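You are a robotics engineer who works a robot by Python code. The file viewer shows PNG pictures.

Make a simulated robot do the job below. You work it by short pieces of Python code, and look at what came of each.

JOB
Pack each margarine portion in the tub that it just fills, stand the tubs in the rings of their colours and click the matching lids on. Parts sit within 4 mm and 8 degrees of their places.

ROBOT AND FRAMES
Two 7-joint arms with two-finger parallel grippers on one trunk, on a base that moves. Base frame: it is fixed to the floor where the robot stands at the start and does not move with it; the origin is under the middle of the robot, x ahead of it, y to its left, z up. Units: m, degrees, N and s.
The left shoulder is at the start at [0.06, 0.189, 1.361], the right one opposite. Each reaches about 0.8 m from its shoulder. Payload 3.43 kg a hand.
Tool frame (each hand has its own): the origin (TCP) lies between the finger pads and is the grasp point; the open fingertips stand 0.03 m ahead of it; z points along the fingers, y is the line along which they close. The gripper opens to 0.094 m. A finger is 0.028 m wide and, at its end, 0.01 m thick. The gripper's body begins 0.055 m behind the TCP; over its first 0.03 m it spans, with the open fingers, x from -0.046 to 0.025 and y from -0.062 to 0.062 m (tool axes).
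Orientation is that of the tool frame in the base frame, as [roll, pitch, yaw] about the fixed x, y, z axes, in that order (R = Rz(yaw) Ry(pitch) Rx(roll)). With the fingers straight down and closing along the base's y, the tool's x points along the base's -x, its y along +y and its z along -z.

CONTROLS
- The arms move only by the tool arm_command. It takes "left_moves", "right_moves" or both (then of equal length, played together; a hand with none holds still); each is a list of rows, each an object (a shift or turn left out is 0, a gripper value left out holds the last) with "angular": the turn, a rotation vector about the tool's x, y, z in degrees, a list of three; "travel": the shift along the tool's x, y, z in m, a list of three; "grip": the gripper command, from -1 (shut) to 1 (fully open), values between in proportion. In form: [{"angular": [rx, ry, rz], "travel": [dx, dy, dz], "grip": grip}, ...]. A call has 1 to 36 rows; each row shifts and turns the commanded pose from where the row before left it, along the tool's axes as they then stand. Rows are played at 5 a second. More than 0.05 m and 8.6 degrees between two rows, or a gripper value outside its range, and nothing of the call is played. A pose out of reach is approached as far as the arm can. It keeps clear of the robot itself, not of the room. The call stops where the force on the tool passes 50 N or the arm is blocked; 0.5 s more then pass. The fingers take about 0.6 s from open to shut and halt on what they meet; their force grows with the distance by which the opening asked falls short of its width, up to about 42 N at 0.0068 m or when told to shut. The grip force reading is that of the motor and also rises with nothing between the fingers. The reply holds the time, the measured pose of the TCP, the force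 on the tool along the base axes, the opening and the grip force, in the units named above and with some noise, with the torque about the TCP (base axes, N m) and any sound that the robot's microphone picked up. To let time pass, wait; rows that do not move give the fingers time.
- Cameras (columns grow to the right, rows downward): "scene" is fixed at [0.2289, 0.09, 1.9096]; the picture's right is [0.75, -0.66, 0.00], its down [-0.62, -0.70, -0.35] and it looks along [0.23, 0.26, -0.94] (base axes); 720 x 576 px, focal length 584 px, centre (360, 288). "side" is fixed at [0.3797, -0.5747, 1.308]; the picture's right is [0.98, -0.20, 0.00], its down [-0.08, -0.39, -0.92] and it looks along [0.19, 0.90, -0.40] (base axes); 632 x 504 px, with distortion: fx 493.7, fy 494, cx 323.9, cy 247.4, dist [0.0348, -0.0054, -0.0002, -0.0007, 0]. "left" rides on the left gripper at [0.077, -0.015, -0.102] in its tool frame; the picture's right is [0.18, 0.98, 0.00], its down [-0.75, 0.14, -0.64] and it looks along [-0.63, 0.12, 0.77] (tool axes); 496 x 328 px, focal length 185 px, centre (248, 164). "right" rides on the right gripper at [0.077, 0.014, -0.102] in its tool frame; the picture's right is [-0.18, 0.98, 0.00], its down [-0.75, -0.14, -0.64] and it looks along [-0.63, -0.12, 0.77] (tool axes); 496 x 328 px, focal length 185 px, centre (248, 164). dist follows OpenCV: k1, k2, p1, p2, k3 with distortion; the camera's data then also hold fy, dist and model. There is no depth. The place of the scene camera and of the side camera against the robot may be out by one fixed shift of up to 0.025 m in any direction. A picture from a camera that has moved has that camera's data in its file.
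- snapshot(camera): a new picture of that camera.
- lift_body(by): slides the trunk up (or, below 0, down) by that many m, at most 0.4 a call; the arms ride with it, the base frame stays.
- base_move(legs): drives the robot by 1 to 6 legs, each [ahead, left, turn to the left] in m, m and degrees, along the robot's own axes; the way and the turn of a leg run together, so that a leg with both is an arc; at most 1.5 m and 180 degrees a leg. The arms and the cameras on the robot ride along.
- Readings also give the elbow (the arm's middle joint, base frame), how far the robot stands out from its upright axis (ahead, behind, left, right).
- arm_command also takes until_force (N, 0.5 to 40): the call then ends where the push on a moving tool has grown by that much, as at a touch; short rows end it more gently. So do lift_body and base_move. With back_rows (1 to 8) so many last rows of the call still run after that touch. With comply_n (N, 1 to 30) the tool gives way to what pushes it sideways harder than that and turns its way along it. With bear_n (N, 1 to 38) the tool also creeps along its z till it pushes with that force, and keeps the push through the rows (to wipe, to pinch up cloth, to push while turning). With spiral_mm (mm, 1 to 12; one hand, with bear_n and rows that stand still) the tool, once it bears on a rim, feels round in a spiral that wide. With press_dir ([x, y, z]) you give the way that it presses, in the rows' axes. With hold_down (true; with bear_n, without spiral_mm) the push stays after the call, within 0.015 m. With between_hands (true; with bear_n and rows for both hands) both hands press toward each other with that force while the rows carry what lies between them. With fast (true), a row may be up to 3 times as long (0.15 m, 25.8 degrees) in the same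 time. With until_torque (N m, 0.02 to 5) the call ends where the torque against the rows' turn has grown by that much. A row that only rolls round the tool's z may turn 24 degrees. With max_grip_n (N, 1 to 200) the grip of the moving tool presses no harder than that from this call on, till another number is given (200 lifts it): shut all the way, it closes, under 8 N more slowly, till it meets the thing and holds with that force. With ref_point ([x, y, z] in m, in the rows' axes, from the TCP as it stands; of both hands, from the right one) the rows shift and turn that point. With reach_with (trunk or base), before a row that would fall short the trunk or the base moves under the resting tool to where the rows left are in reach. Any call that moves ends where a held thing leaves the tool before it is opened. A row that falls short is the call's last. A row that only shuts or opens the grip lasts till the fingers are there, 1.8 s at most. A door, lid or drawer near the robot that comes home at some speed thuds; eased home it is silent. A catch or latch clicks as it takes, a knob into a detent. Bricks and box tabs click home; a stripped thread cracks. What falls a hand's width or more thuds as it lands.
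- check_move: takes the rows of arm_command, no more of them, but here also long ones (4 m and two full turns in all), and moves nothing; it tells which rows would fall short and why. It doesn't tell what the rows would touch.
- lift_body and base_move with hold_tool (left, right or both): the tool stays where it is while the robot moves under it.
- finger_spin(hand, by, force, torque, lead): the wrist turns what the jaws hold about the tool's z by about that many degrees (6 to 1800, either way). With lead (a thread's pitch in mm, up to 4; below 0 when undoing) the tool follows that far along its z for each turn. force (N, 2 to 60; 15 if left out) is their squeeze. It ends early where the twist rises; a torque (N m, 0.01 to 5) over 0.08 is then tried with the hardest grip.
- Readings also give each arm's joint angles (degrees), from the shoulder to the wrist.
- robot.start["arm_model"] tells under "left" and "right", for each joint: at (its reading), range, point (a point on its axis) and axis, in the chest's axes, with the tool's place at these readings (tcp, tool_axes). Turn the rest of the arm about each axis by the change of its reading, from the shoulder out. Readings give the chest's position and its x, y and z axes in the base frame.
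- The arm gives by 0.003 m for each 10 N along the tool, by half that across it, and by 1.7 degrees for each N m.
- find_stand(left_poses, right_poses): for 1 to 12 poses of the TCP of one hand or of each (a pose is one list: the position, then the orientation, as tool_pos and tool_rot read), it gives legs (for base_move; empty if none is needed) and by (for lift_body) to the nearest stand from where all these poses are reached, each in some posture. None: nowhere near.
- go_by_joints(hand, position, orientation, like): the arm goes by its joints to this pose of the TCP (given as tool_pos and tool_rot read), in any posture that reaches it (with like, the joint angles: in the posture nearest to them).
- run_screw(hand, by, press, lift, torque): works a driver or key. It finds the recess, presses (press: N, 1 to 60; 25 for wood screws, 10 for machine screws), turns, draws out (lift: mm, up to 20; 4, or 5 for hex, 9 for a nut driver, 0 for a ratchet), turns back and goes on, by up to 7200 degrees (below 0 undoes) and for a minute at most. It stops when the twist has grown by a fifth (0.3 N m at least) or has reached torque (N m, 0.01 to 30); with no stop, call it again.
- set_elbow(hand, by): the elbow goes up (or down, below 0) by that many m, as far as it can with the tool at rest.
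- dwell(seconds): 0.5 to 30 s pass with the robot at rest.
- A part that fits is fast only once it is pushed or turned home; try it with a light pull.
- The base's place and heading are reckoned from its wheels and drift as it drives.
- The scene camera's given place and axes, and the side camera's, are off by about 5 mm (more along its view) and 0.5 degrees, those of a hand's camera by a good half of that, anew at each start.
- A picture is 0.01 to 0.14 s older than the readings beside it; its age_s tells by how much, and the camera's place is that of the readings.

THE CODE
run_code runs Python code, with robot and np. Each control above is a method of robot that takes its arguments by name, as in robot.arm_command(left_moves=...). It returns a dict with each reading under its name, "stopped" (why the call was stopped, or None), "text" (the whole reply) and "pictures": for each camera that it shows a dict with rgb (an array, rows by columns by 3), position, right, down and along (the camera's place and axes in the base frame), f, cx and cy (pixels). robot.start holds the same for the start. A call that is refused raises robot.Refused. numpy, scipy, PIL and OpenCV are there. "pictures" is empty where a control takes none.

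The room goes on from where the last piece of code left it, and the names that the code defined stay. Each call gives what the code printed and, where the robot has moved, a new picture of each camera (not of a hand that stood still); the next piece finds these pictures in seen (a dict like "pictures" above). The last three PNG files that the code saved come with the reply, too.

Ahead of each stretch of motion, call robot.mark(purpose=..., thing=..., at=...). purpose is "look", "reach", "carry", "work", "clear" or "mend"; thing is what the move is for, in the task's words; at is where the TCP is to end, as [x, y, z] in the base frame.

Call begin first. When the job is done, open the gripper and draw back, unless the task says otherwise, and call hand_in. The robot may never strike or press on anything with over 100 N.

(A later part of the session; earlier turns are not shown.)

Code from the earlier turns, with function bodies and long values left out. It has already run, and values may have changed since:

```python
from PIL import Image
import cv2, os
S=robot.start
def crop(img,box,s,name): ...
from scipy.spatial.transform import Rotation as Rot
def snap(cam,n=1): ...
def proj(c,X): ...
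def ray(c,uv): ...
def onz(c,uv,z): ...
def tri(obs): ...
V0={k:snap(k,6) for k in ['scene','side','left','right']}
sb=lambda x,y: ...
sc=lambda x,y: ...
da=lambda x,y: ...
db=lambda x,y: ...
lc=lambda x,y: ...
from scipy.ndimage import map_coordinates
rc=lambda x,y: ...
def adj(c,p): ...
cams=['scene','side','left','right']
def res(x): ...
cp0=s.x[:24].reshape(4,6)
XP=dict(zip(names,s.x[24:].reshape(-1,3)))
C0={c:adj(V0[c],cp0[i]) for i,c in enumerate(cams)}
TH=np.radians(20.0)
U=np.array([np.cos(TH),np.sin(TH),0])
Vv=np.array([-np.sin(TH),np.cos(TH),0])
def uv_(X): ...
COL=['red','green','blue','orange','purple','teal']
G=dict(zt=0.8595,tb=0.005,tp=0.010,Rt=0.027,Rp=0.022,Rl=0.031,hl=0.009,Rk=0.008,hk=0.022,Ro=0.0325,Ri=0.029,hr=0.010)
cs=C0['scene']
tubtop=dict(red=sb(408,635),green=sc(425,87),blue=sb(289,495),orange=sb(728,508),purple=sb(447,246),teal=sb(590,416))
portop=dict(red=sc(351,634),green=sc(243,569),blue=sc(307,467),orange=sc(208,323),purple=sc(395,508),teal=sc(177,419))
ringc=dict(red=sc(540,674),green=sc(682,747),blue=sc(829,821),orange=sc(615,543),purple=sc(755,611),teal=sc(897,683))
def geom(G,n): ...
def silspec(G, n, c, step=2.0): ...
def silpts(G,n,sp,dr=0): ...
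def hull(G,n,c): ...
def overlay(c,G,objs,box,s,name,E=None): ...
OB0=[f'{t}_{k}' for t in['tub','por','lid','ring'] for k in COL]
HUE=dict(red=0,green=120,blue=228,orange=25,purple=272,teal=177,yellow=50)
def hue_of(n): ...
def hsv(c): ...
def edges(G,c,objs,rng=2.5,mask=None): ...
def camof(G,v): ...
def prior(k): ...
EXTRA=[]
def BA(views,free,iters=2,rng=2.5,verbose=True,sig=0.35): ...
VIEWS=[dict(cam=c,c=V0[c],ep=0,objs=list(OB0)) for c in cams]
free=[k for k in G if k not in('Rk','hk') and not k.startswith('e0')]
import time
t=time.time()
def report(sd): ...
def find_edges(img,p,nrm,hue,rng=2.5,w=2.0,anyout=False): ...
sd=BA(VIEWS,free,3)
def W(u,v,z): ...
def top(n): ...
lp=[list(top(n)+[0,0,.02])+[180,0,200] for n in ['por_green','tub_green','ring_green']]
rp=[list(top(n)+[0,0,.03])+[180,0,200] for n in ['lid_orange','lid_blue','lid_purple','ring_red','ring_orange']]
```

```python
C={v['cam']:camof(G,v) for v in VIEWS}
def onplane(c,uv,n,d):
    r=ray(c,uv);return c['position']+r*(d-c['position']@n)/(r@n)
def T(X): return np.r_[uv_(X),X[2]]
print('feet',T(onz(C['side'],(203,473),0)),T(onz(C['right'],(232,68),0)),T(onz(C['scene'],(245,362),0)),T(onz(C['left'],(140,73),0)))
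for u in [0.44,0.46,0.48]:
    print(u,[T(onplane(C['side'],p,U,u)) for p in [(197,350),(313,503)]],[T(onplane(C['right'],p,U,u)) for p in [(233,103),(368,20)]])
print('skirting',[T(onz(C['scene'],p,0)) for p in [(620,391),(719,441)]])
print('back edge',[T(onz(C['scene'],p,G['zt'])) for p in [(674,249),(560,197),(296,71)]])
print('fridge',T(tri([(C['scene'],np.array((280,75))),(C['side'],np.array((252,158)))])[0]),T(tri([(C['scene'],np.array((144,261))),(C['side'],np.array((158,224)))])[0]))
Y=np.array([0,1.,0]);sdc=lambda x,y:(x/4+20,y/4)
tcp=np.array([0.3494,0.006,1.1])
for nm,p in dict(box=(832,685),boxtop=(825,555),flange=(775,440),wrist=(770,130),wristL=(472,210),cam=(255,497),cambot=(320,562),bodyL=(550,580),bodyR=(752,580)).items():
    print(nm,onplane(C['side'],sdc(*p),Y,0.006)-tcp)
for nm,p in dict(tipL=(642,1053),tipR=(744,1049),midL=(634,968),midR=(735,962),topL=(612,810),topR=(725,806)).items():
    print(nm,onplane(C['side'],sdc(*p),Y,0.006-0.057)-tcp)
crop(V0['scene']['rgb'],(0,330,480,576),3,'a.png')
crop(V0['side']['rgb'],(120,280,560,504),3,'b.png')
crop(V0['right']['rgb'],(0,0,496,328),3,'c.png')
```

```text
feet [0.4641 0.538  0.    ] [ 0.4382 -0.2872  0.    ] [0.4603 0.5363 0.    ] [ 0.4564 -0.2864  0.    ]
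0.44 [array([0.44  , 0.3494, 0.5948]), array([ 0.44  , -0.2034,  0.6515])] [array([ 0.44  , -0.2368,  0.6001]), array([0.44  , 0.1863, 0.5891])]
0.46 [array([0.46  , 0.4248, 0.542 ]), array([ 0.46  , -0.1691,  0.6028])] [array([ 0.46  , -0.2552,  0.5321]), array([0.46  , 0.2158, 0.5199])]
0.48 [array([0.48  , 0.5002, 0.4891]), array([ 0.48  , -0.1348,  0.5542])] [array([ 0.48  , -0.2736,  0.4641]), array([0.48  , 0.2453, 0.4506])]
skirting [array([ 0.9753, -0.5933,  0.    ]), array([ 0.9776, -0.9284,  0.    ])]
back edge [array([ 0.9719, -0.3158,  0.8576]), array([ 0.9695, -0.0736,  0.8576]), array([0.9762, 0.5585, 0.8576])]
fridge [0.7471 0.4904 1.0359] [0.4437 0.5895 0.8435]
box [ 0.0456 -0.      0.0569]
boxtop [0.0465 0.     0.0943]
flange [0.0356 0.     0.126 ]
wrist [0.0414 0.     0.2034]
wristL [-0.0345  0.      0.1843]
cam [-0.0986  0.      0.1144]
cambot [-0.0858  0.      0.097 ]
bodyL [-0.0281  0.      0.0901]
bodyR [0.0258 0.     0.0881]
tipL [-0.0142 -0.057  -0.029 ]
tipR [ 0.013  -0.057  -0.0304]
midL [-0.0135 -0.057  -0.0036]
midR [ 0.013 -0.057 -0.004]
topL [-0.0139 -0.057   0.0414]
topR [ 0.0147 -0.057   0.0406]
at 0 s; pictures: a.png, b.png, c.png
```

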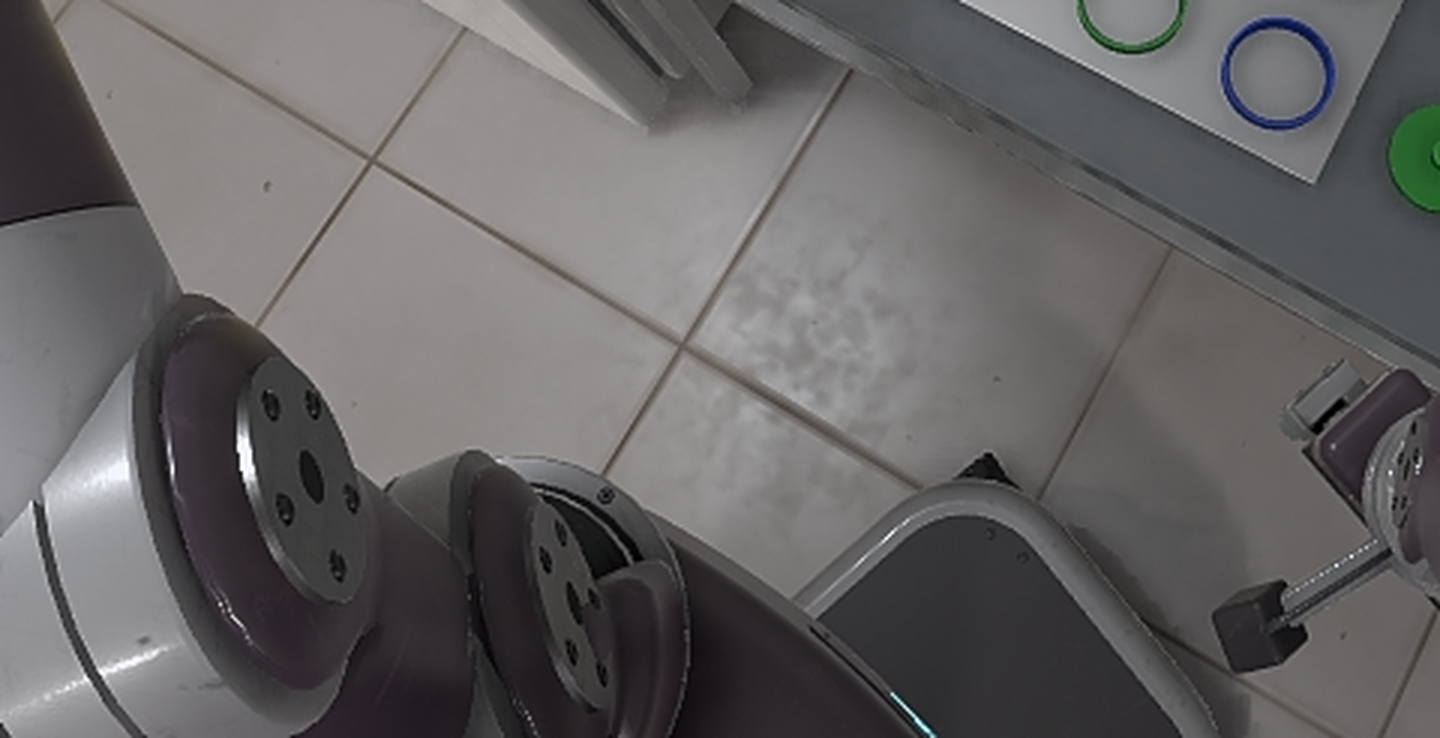

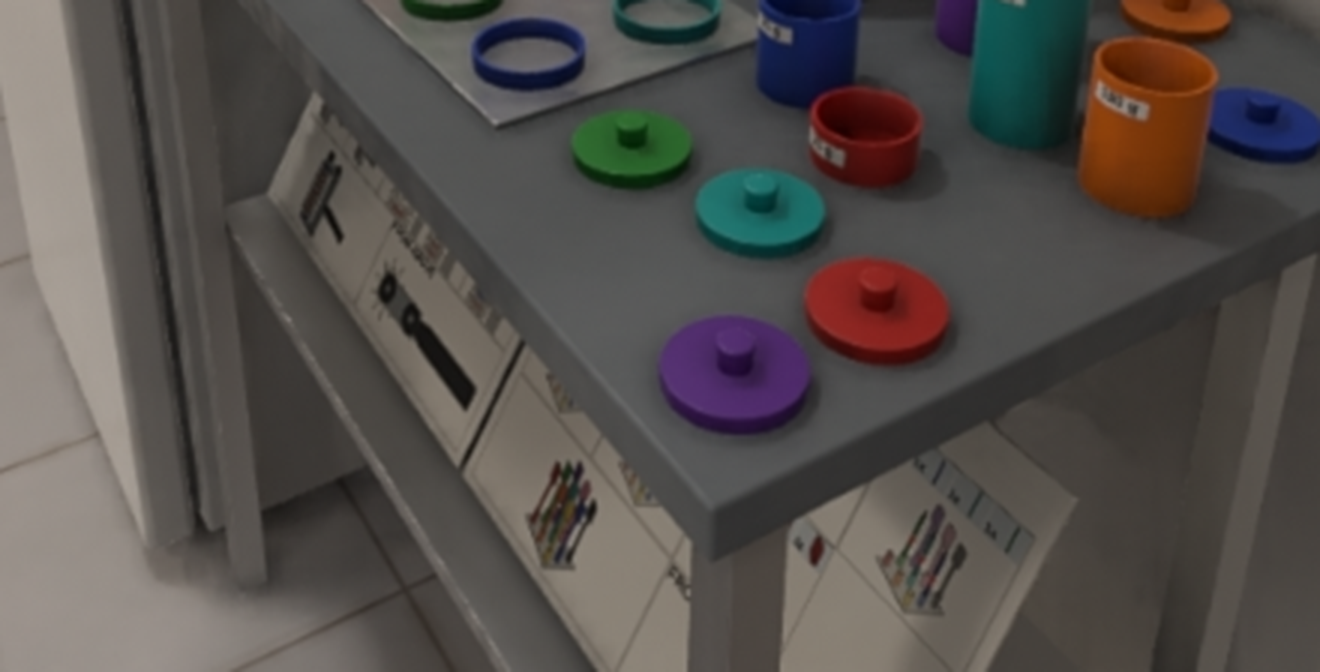

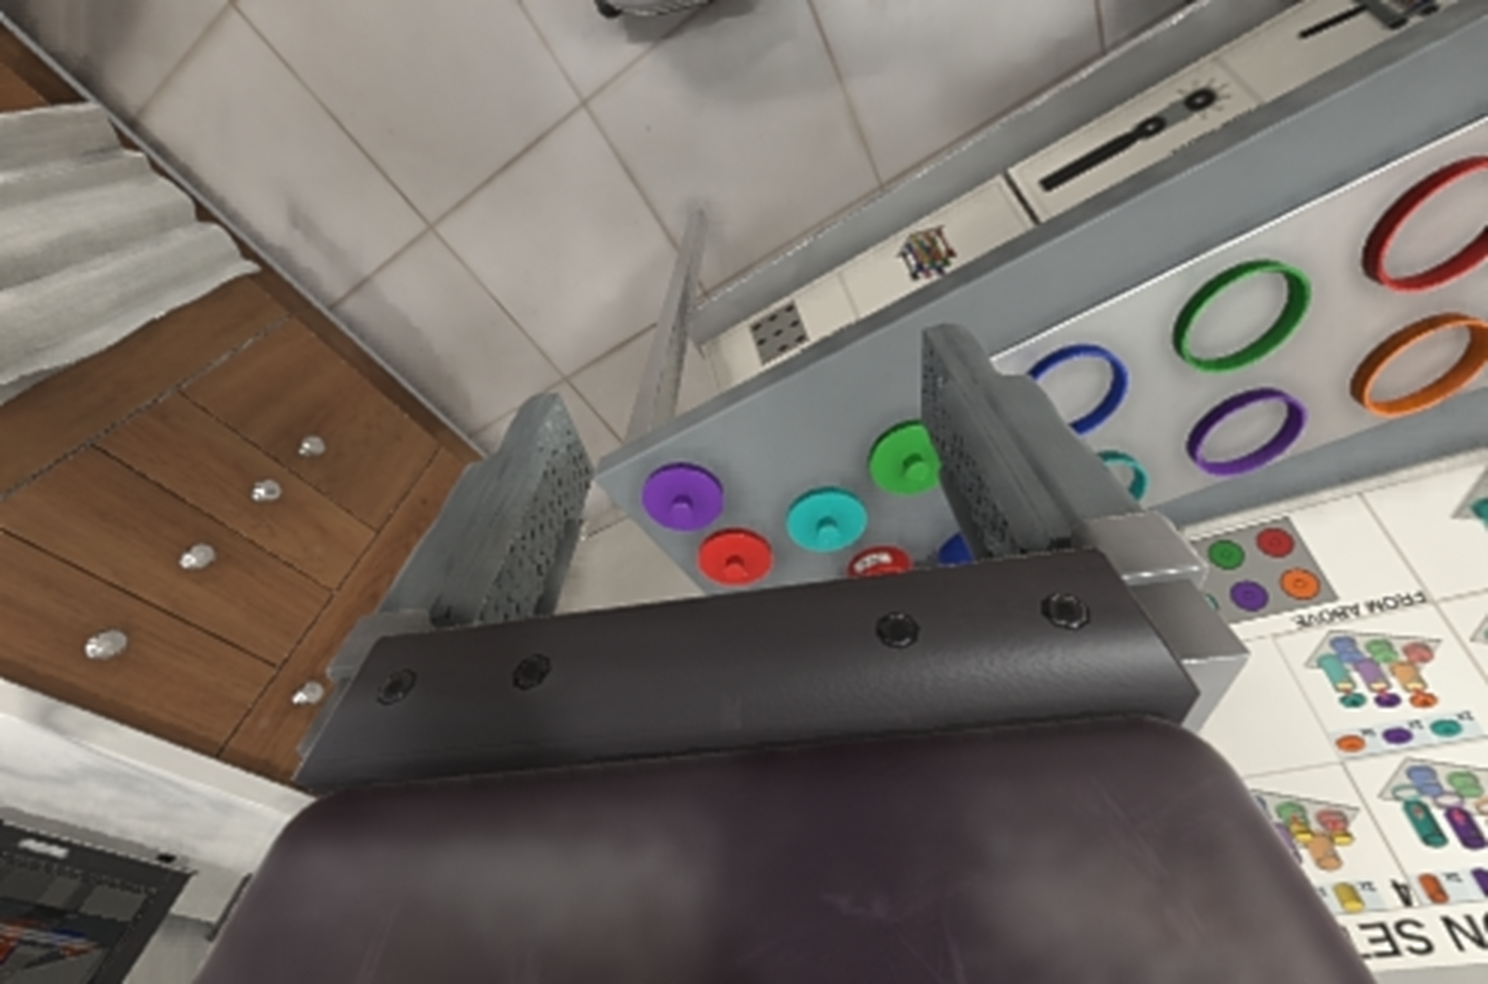

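```python
def Rd(yaw,tilt=0):
    # fingers down; yaw = heading of tool -x (deg, base frame); tilt>0 points the fingers outward
    return Rot.from_euler('z',yaw,degrees=True)*Rot.from_euler('y',-tilt,degrees=True)*Rot.from_matrix(np.diag([-1,1,-1]))
def rowto(p0,R0,p1,R1,g=None):
    r=dict(travel=[float(a) for a in R0.inv().apply(np.asarray(p1)-p0)],angular=[float(a) for a in (R0.inv()*R1).as_rotvec(degrees=True)])
    if g is not None: r['grip']=float(g)
    return r
def test(hand,stand,drop,poses):
    uc,vc,ph=stand;Rb=Rot.from_euler('z',20+ph,degrees=True);o=W(uc,vc,-drop)
    p=np.array(S[hand+'_tool_pos']);R=Rot.from_euler('xyz',S[hand+'_tool_rot'],degrees=True);rows=[]
    for q,Rq in poses:
        q=Rb.inv().apply(q-o);Rq=Rb.inv()*Rq;rows.append(rowto(p,R,q,Rq));p,R=q,Rq
    return robot.check_move(**{hand+'_moves':rows})
st=(0.24,0.24,0)
for drop in [0.1,0.17]:
  print('drop',drop)
  for h,ns in [('right',['por_red','por_orange','por_teal','tub_orange','tub_purple','tub_teal','ring_blue','ring_red','lid_purple','lid_blue']),('left',['por_green','tub_green','ring_green'])]:
    for n in ns:
        r=test(h,st,drop,[(top(n)+[0,0,.13],Rd(20)),(top(n)+[0,0,.015],Rd(20))])
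        print(h,n,r['text'].replace('\n',' | ')[:330])
```

```text
drop 0.1
right por_red right hand would fall short: row 1, 2 (row 1: the arm would meet the robot's body; short by 0.009 m and 0.0 degrees; another posture of the arm reaches the last pose; with reach_with the robot looks for a place from which the rows are in reach)
right por_orange right hand would fall short: row 1, 2 (row 1: joint 6 at its end (1 is at the shoulder); short by 0.024 m and 0.0 degrees; another posture of the arm reaches the last pose; with reach_with the robot looks for a place from which the rows are in reach)
right por_teal every row is in reach
right tub_orange right hand would fall short: row 1 (row 1: joint 6 at its end (1 is at the shoulder); short by 0.01 m and 0.0 degrees; another posture of the arm reaches the last pose; with reach_with the robot looks for a place from which the rows are in reach)
right tub_purple every row is in reach
right tub_teal every row is in reach
right ring_blue every row is in reach
right ring_red every row is in reach
right lid_purple every row is in reach
right lid_blue right hand would fall short: row 1, 2 (row 1: joint 6 at its end (1 is at the shoulder); short by 0.09 m and 0.0 degrees; no clear posture reaches the last pose from here; it does with the base 0.1 m ahead and 0.0 to the left and the trunk moved by -0.15; with reach_with the robot looks for a place from which the rows are in rea
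left por_green left hand would fall short: row 1, 2 (row 1: the arm would meet the robot's body; short by 0.091 m and 0.0 degrees; another posture of the arm reaches the last pose; with reach_with the robot looks for a place from which the rows are in reach)
left tub_green left hand would fall short: row 1, 2 (row 1: joint 6 at its end (1 is at the shoulder); short by 0.023 m and 0.0 degrees; no clear posture reaches the last pose from here; it does with the base 0.1 m ahead and 0.0 to the left; it does with the tool turned by [11.0, -11.0, 0.0] degrees about the base axes; with reach_with the rob
left ring_green left hand would fall short: row 1, 2 (row 1: the arm would meet the robot's body; short by 0.385 m and 0.0 degrees; the last pose is in reach with the trunk moved by 0.05 m; with reach_with the robot looks for a place from which the rows are in reach)
drop 0.17
right por_red right hand would fall short: row 2 (row 2: the arm would meet the robot's body; short by 0.085 m and 0.0 degrees; the last pose is in reach with the trunk moved by 0.05 m; with reach_with the robot looks for a place from which the rows are in reach)
right por_orange right hand would fall short: row 1, 2 (row 1: joint 6 at its end (1 is at the shoulder); short by 0.06 m and 0.0 degrees; the last pose is in reach with the trunk moved by 0.05 m; with reach_with the robot looks for a place from which the rows are in reach)
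right por_teal right hand would fall short: row 1 (row 1: joint 6 at its end (1 is at the shoulder); short by 0.02 m and 0.0 degrees; another posture of the arm reaches the last pose; with reach_with the robot looks for a place from which the rows are in reach)
right tub_orange right hand would fall short: row 1, 2 (row 1: joint 6 at its end (1 is at the shoulder); short by 0.05 m and 1.0 degrees; another posture of the arm reaches the last pose; with reach_with the robot looks for a place from which the rows are in reach)
right tub_purple right hand would fall short: row 1, 2 (row 1: joint 6 at its end (1 is at the shoulder); short by 0.04 m and 0.0 degrees; another posture of the arm reaches the last pose; with reach_with the robot looks for a place from which the rows are in reach)
right tub_teal right hand would fall short: row 1 (row 1: joint 6 at its end (1 is at the shoulder); short by 0.034 m and 0.0 degrees; another posture of the arm reaches the last pose; with reach_with the robot looks for a place from which the rows are in reach)
right ring_blue every row is in reach
right ring_red every row is in reach
right lid_purple every row is in reach
right lid_blue right hand would fall short: row 1, 2 (row 1: joint 6 at its end (1 is at the shoulder); short by 0.114 m and 0.0 degrees; no clear posture reaches the last pose from here; it does with the base 0.071 m ahead and -0.071 to the left; it does with the tool turned by [-21.0, -21.0, 0.0] degrees about the base axes; with reach_with 
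left por_green left hand would fall short: row 2 (row 2: the arm would meet the robot's body; short by 0.07 m and 0.0 degrees; the last pose is in reach with the trunk moved by 0.05 m; with reach_with the robot looks for a place from which the rows are in reach)
left tub_green left hand would fall short: row 1, 2 (row 1: joint 6 at its end (1 is at the shoulder); short by 0.064 m and 0.0 degrees; no clear posture reaches the last pose from here; it does with the base 0.1 m ahead and 0.0 to the left; it does with the tool turned by [11.0, -11.0, 0.0] degrees about the base axes; with reach_with the rob
left ring_green left hand would fall short: row 1, 2 (row 1: the arm would meet the other arm; short by 0.161 m and 0.0 degrees; no clear posture reaches the last pose from here; it does with the base 0.0 m ahead and 0.1 to the left; it does with the tool turned by [0.0, -15.0, 0.0] degrees about the base axes; with reach_with the robot looks f
at 0 s; pictures: scene, side
```

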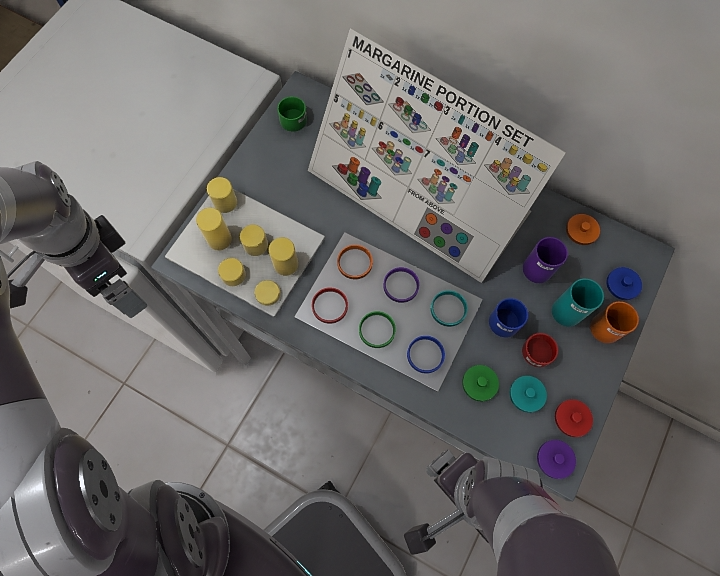

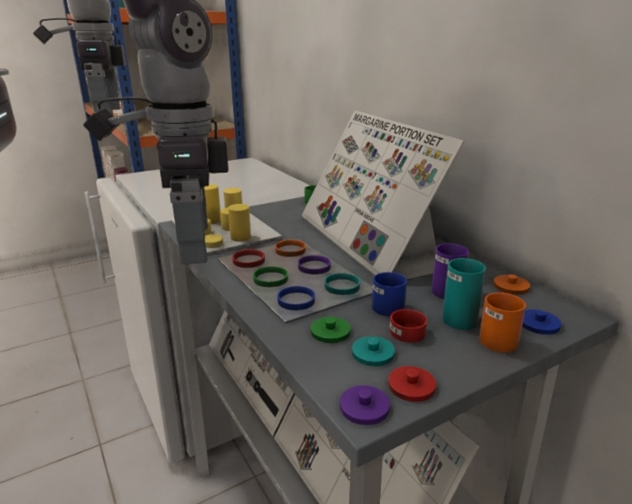

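```python
st=(0.27,0.25,0)
for drop in [0.0]:
  for h,ns in [('right',['por_red','por_orange','por_teal','tub_orange','tub_purple','tub_teal','ring_blue','ring_green','ring_red','lid_purple','lid_green']),('left',['por_green','tub_green','ring_red'])]:
    for n in ns:
        r=test(h,st,drop,[(top(n)+[0,0,.13],Rd(20)),(top(n)+[0,0,.015],Rd(20))])
        print(h,n,r['text'].replace('\n',' | ')[:200])
for h,n,y in [('right','por_orange',65),('right','tub_orange',-18),('left','tub_green',25)]:
    r=test(h,st,0,[(top(n)+[0,0,.13],Rd(y,8)),(top(n)+[0,0,.005],Rd(y,8))]);print(h,n,r['text'][:200])
for st2 in [(0.28,0.06,20),(0.28,0.02,25),(0.27,0.0,30)]:
    for n in ['lid_orange','lid_blue','ring_blue','ring_orange','ring_red','ring_green']:
        dz=.06 if 'ring' in n else 0
        r=test('right',st2,0,[(top(n)+[0,0,.13+dz],Rd(20)),(top(n)+[0,0,.03+dz],Rd(20))]);print(st2,n,r['text'][:200])
```

```text
right por_red every row is in reach
right por_orange every row is in reach
right por_teal every row is in reach
right tub_orange every row is in reach
right tub_purple every row is in reach
right tub_teal every row is in reach
right ring_blue every row is in reach
right ring_green every row is in reach
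right ring_red every row is in reach
right lid_purple every row is in reach
right lid_green every row is in reach
left por_green left hand would fall short: row 1, 2 (row 1: the arm would meet the robot's body; short by 0.105 m and 0.0 degrees; another posture of the arm reaches the last pose; with reach_with the robot looks fo
left tub_green every row is in reach
left ring_red left hand would fall short: row 1, 2 (row 1: the arm would meet the robot's body; short by 0.306 m and 0.0 degrees; no clear posture reaches the last pose from here; it does with the base 0.0 m ahead 
right por_orange every row is in reach
right tub_orange every row is in reach
left tub_green every row is in reach
(0.28, 0.06, 20) lid_orange every row is in reach
(0.28, 0.06, 20) lid_blue every row is in reach
(0.28, 0.06, 20) ring_blue right hand would fall short: row 1, 2 (row 1: the arm would meet the robot's body; short by 0.046 m and 5.0 degrees; another posture of the arm reaches the last pose; with reach_with the robot looks f
(0.28, 0.06, 20) ring_orange every row is in reach
(0.28, 0.06, 20) ring_red every row is in reach
(0.28, 0.06, 20) ring_green every row is in reach
(0.28, 0.02, 25) lid_orange every row is in reach
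(0.28, 0.02, 25) lid_blue every row is in reach
(0.28, 0.02, 25) ring_blue right hand would fall short: row 1, 2 (row 1: the arm would meet the robot's body; short by 0.03 m and 5.0 degrees; another posture of the arm reaches the last pose; with reach_with the robot looks fo
(0.28, 0.02, 25) ring_orange every row is in reach
(0.28, 0.02, 25) ring_red every row is in reach
(0.28, 0.02, 25) ring_green every row is in reach
(0.27, 0.0, 30) lid_orange every row is in reach
(0.27, 0.0, 30) lid_blue every row is in reach
(0.27, 0.0, 30) ring_blue right hand would fall short: row 1 (row 1: the arm would meet the robot's body; short by 0.009 m and 2.0 degrees; another posture of the arm reaches the last pose; with reach_with the robot looks for 
(0.27, 0.0, 30) ring_orange every row is in reach
(0.27, 0.0, 30) ring_red every row is in reach
(0.27, 0.0, 30) ring_green every row is in reach
at 0 s; pictures: scene, side
```

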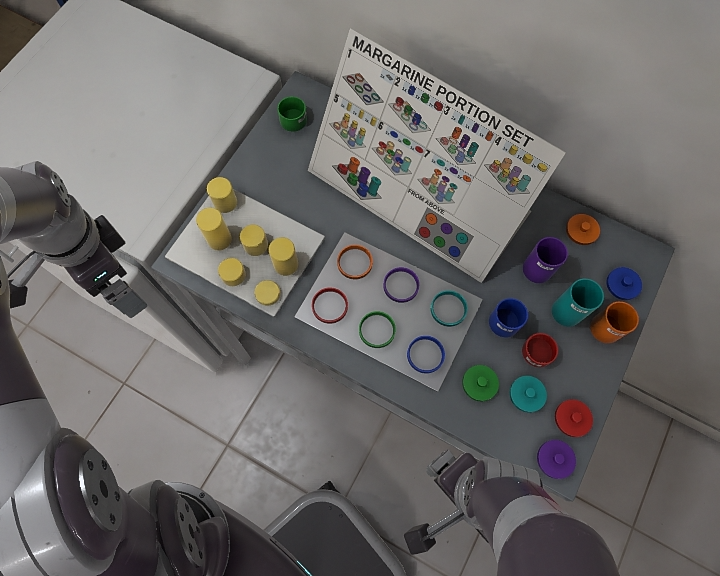

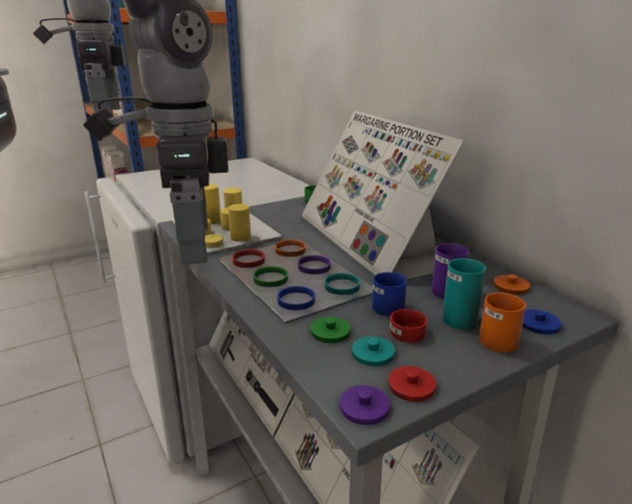

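```python
def camB(c):
    B=np.stack([c['right'],c['down'],c['along']],1);a,_,b=np.linalg.svd(B);return a@b
MOUNT={}
for h,sg in(('left',-1),('right',1)):
    pos=np.array([0.0775,sg*0.0145,-0.102]);al=np.array([-0.6305,-sg*0.118,0.7672]);al/=np.linalg.norm(al)
    rt=np.cross(al,[0,0,1.]);rt/=np.linalg.norm(rt);MOUNT[h]=(pos,np.stack([rt,np.cross(al,rt),al],1))
def tool_from_cam(h,c):
    R=Rot.from_matrix(camB(c)@MOUNT[h][1].T);return c['position']-R.apply(MOUNT[h][0]),R
CMD={}
for h in MOUNT:
    p,R=tool_from_cam(h,V0[h]);CMD[h]=[p,R,0.094];print(h,p,R.as_euler('xyz',degrees=True))
gw=lambda w:float(np.clip(2*w/0.094-1,-1,1))
def smooth_path(P,rad):
    P=[np.asarray(p,float) for p in P];out=[P[0]]
    for i in range(1,len(P)-1):
        a,b,c=P[i-1],P[i],P[i+1];la,lc_=np.linalg.norm(a-b),np.linalg.norm(c-b)
        ra=min(rad,la*(1 if i==1 else .5));rc_=min(rad,lc_*(1 if i==len(P)-2 else .5))
        s,e=b+(a-b)/la*ra,b+(c-b)/lc_*rc_
        out+=[(1-t)**2*s+2*t*(1-t)*b+t*t*e for t in np.linspace(0,1,12)]
    out.append(P[-1]);return np.array(out)
def plan(h,way,R1=None,w=None,vmax=0.045,rad=0.05,turn=(0,1),open_=(0,1),nmin=2,acc=0.014):
    p0,R0,w0=CMD[h];R1=R0 if R1 is None else R1
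    Q=smooth_path([p0]+list(way),rad);s=np.r_[0,np.cumsum(np.linalg.norm(np.diff(Q,axis=0),axis=1))];L=max(s[-1],1e-9)
    rv=(R0.inv()*R1).as_rotvec();ang=np.degrees(np.linalg.norm(rv))
    for n in range(nmin,80):
        i=np.arange(n);v=np.minimum(vmax,acc*(np.minimum(i,n-1-i)+.7))
        f=np.cumsum(v)/v.sum();fr=np.clip((f-turn[0])/(turn[1]-turn[0]),0,1)
        if v.sum()>=L and np.diff(np.r_[0,fr]).max()*ang<=8.3: break
    rows=[];p,R=p0,R0
    for a,b in zip(f,fr):
        q=np.array([np.interp(a*L,s,Q[:,k]) for k in range(3)]);Rq=R0*Rot.from_rotvec(rv*b)
        rows.append(rowto(p,R,q,Rq,gw(w) if w is not None and a>=open_[0] else None));p,R=q,Rq
    return rows,(p,R,w0 if w is None else w)
LOG=[]
def show(h,r):
    c=r['pictures'].get(h) or snap(h);p,R=tool_from_cam(h,c)
    LOG.append((h,p,R,np.array(r[h+'_tool_pos']),r[h+'_tool_rot'],CMD[h][0].copy(),CMD[h][1]))
    known=('t:','left_','right_','trunk','robot x','stands','chest')
    print(f"t={r['t']} stop={r['stopped']} pos={p} err_mm={(p-CMD[h][0])*1000} rot_err={(R*CMD[h][1].inv()).as_rotvec(degrees=True)} F={r[h+'_ft_force']} w={r[h+'_width']} gf={r[h+'_grasp_force']} q={r[h+'_joint angles']} chest={r['chest position']}",[l for l in r['text'].split('\n') if not l.startswith(known)])
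    return p,R
def go(h,way,R1=None,w=None,kw=None,check=True,tail=0,**k):
    global LAST
    rows,end=plan(h,way,R1,w,**k);rows+= [dict(travel=[0,0,0])]*tail
    if check:
        t=robot.check_move(**{h+'_moves':rows})['text']
        if 'every row is in reach' not in t: raise RuntimeError(t)
    r=LAST=robot.arm_command(**{h+'_moves':rows},**(kw or {}));CMD[h]=list(end);p,R=show(h,r)
    if r['stopped']: CMD[h][0],CMD[h][1]=p,R
    return r
def mark(p,t,at): robot.mark(purpose=p,thing=t,at=[float(a) for a in at])
Z=lambda z:np.array([0,0,z])
tg=top('por_green')
mark('reach','margarine portion for the green tub',tg+Z(.016))
go('left',[tg+Z(.16),tg+Z(.09)],Rd(20),0.068)
def addview(cam,ep,objs,n=3):
    v=dict(cam=cam,c=snap(cam,n),ep=ep,objs=list(objs));VIEWS.append(v);return v
v=addview('left',0,OB0)
overlay(camof(G,v),G,OB0,(0,0,496,260),3,'a.png')
```

```text
left [0.1732 0.529  1.1825] [-179.9377   -0.0319 -179.9986]
right [0.3497 0.0062 1.1004] [-179.9993    0.0324 -179.9546]
t=2.9 stop=None pos=[0.3287 0.5565 0.9879] err_mm=[-0.4544 -0.2771  0.7757] rot_err=[0.2032 0.0809 0.0181] F=[-0.7, -0.7, -0.2] w=0.0681 gf=0.0 q=[53.8, 57.2, 31.0, 63.4, -0.4, 28.2, -33.4] chest=[0.0024, 0.0036, 1.3605] ["left joints allow a turn about the tool's z of: [130.0, -200.0]"]
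at 3 s; pictures: scene, left, side, a.png
```

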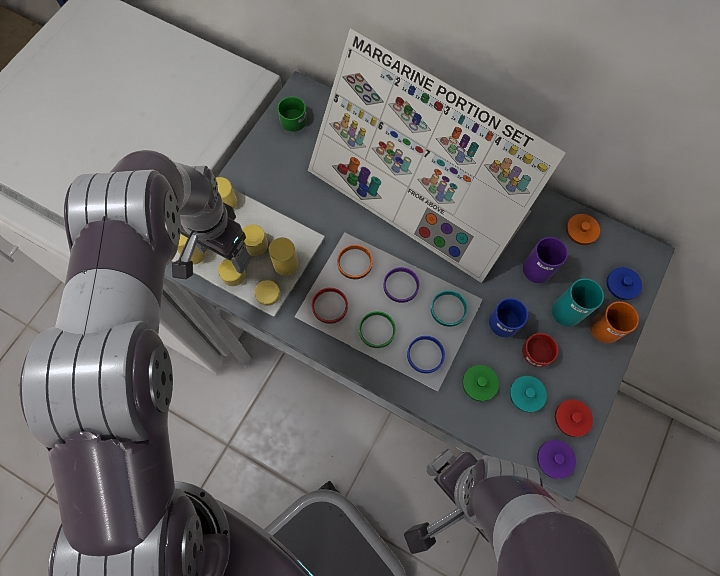

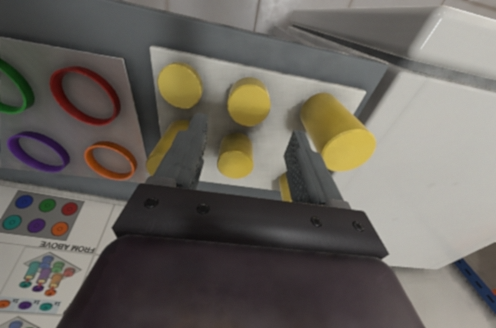

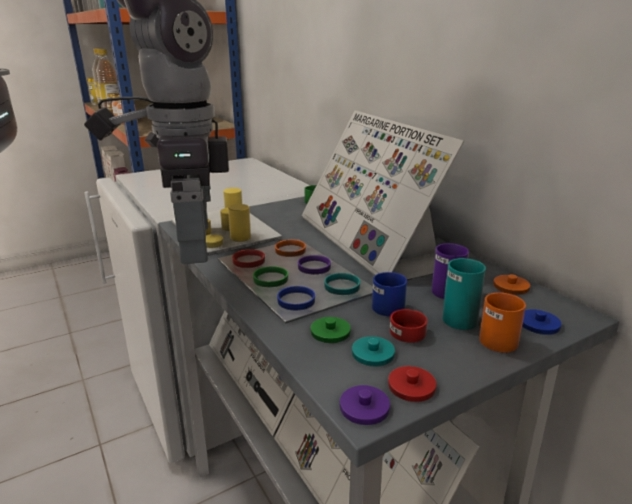

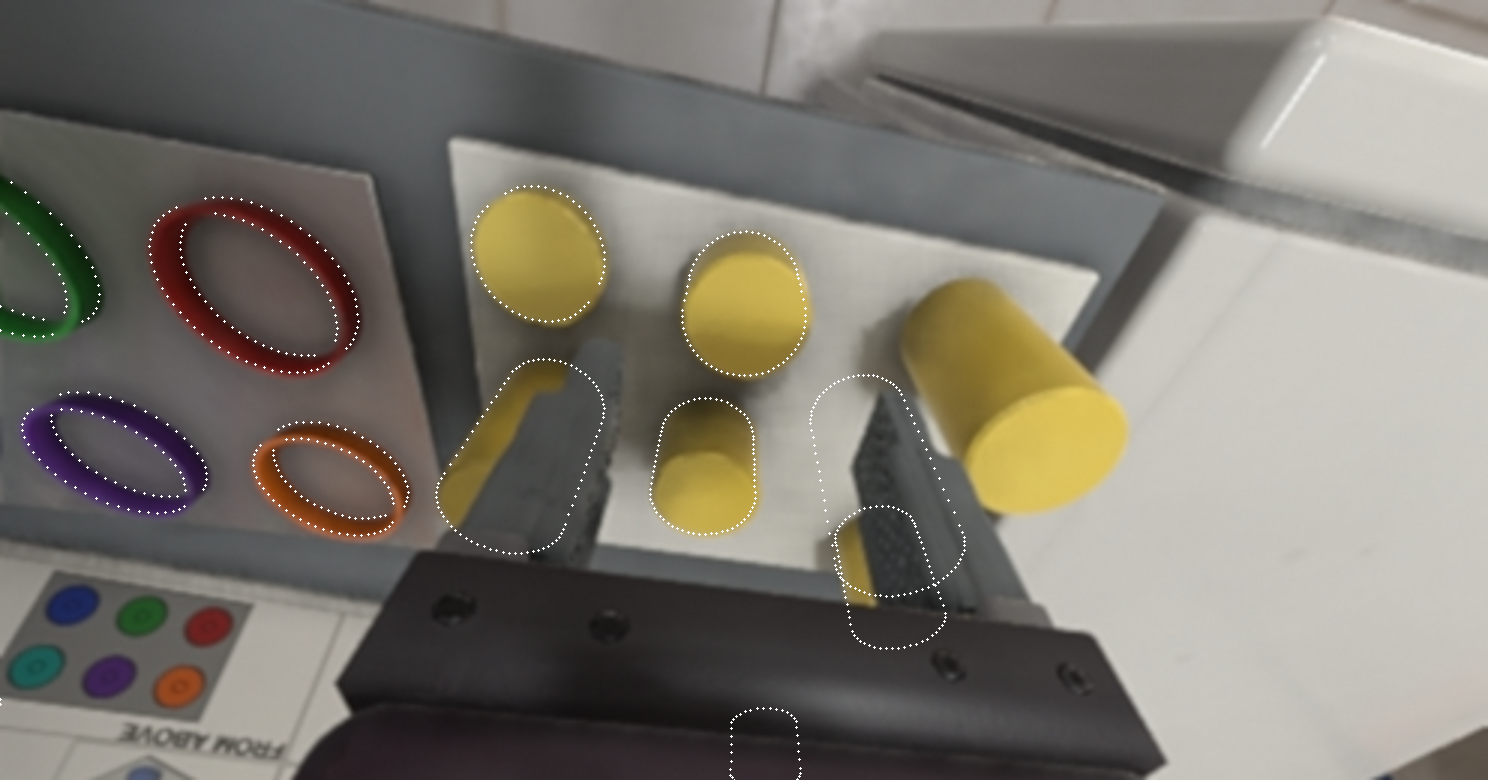

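```python
RET=[0]
def retire(n,but=()):
    RET[0]+=1;m=f'{n}_o{RET[0]}';G[m+'_x'],G[m+'_y']=G[n+'_x'],G[n+'_y']
    for v_ in VIEWS:
        if any(v_ is b for b in but): continue
        v_['objs']=[m if o==n else o for o in v_['objs']]
        for e in v_.get('E',[]):
            if e['n']==n: e['n']=m
retire('por_teal',[v])
G['por_teal_x'],G['por_teal_y'],_=onz(camof(G,v),(1046/3,449/3),top('por_teal')[2])
def allfree(): return [k for k in G if k not in('Rk','hk') and not k.startswith('e0')]
sd=BA(VIEWS,allfree(),3,rng=4);report(sd)
for n in OB0[6:12]+['por_teal_o1']: print(n,np.array(geom(G,n)[:2]),uv_(geom(G,n)))
def toolcam(h,c=None):
    q=dict(c or V0[h]);q['position']=MOUNT[h][0];q['right'],q['down'],q['along']=MOUNT[h][1].T
    q=adj(q,np.array([G[f'c_{h}_{j}'] for j in range(6)]));q['f']=q['f']*(1+G[f'c_{h}_f']);return q
def finger_overlay(h,c,w,box,s,name,gain=1.6):
    im=np.array(Image.fromarray(np.clip(c['rgb']*gain,0,255).astype(np.uint8)).crop(box).resize(((box[2]-box[0])*s,(box[3]-box[1])*s),Image.BICUBIC))
    q=toolcam(h,c)
    for sy in(1,-1):
        X=[(x,sy*w/2,z) for x in(-.014,.014) for z in np.arange(-.03,.0301,.005)]+[(x,sy*w/2,.03) for x in(-.007,0,.007)]+[(.014,sy*(w/2+d),.03) for d in(.005,.01)]
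        for p in proj(q,X): cv2.circle(im,(int((p[0]-box[0])*s),int((p[1]-box[1])*s)),2,(255,0,255),-1)
    Image.fromarray(im).save(name)
finger_overlay('left',v['c'],0.068,(140,70,380,220),6,'a.png')
finger_overlay('right',V0['right'],0.094,(120,80,400,220),5,'b.png')
c=camof(G,dict(cam='scene',c=snap('scene',3)));overlay(c,G,OB0,(150,80,660,490),3,'c.png')
```

```text
[('scene', 1423, 0.14), ('side', 1276, 0.13), ('left', 427, 0.17), ('right', 461, 0.13), ('left', 680, 0.2)]
{'zt': ((859.1), (2.2)), 'tb': ((4.6), (0.2)), 'tp': ((10.1), (0.3)), 'Rt': ((28.0), (0.1)), 'Rp': ((22.9), (0.1)), 'Rl': ((32.5), (0.1)), 'hl': ((8.7), (0.1)), 'Rk': (8.0, 0), 'hk': (22.0, 0), 'Ro': ((33.7), (0.1)), 'Ri': ((29.9), (0.1)), 'hr': ((11.6), (0.1)), 'ht_red': ((27.0), (0.3)), 'hp_red': ((15.0), (0.3)), 'ht_green': ((41.3), (0.4)), 'hp_green': ((30.4), (0.4)), 'ht_blue': ((57.8), (0.2)), 'hp_blue': ((44.0), (0.3)), 'ht_orange': ((72.3), (0.3)), 'hp_orange': ((59.5), (0.4)), 'ht_purple': ((86.8), (0.3)), 'hp_purple': ((74.3), (0.3)), 'ht_teal': ((101.8), (0.3)), 'hp_teal': ((89.3), (0.3)), 'c_scene_0': ((-8.1), (1.9)), 'c_scene_1': ((-13.5), (2.1)), 'c_scene_2': ((7.0), (3.2)), 'c_scene_3': ((-10.7), (1.4)), 'c_scene_4': ((9.6), (1.3)), 'c_scene_5': ((-14.5), (1.9)), 'c_scene_f': ((0.2), (1.8)), 'c_scene_e': ((-0.1), (0.0)), 'c_side_0': ((5.0), (2.9)), 'c_side_1': ((-5.1), (2.1)), 'c_side_2': ((13.7), (2.9)), 'c_side_3': ((-5.7), (0.5)), 'c_side_4': ((2.2), (1.9)), 'c_side_5': ((-0.7), (0.9)), 'c_side_f': ((0.6), (1.4)), 'c_side_e': ((-0.3), (0.0)), 'c_left_0': ((0.8), (1.0)), 'c_left_1': ((-1.4), (1.6)), 'c_left_2': ((-3.5), (1.7)), 'c_left_3': ((0.9), (0.8)), 'c_left_4': ((2.4), (1.3)), 'c_left_5': ((-1.4), (1.6)), 'c_left_f': ((-0.8), (1.4)), 'c_left_e': ((-0.4), (0.0)), 'c_right_0':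 ((3.3), (1.4)), 'c_right_1': ((-2.3), (2.0)), 'c_right_2': ((0.3), (2.0)), 'c_right_3': ((3.7), (1.5)), 'c_right_4': ((-0.3), (1.6)), 'c_right_5': ((2.1), (1.6)), 'c_right_f': ((0.9), (1.7)), 'c_right_e': ((-0.4), (0.0)), 'e0_x': (0.0, 0), 'e0_y': (0.0, 0), 'e0_t': (0.0, 0)}
por_red [0.3522 0.485 ] [0.4968 0.3353]
por_green [0.3263 0.5582] [0.4976 0.413 ]
por_blue [0.3965 0.5799] [0.571  0.4093]
por_orange [0.4066 0.6931] [0.6192 0.5122]
por_purple [0.4155 0.5101] [0.5649 0.3372]
por_teal [0.2957 0.6432] [0.4979 0.5033]
por_teal_o1 [0.3503 0.6354] [0.5465 0.4773]
at 3 s; pictures: a.png, b.png, c.png
```

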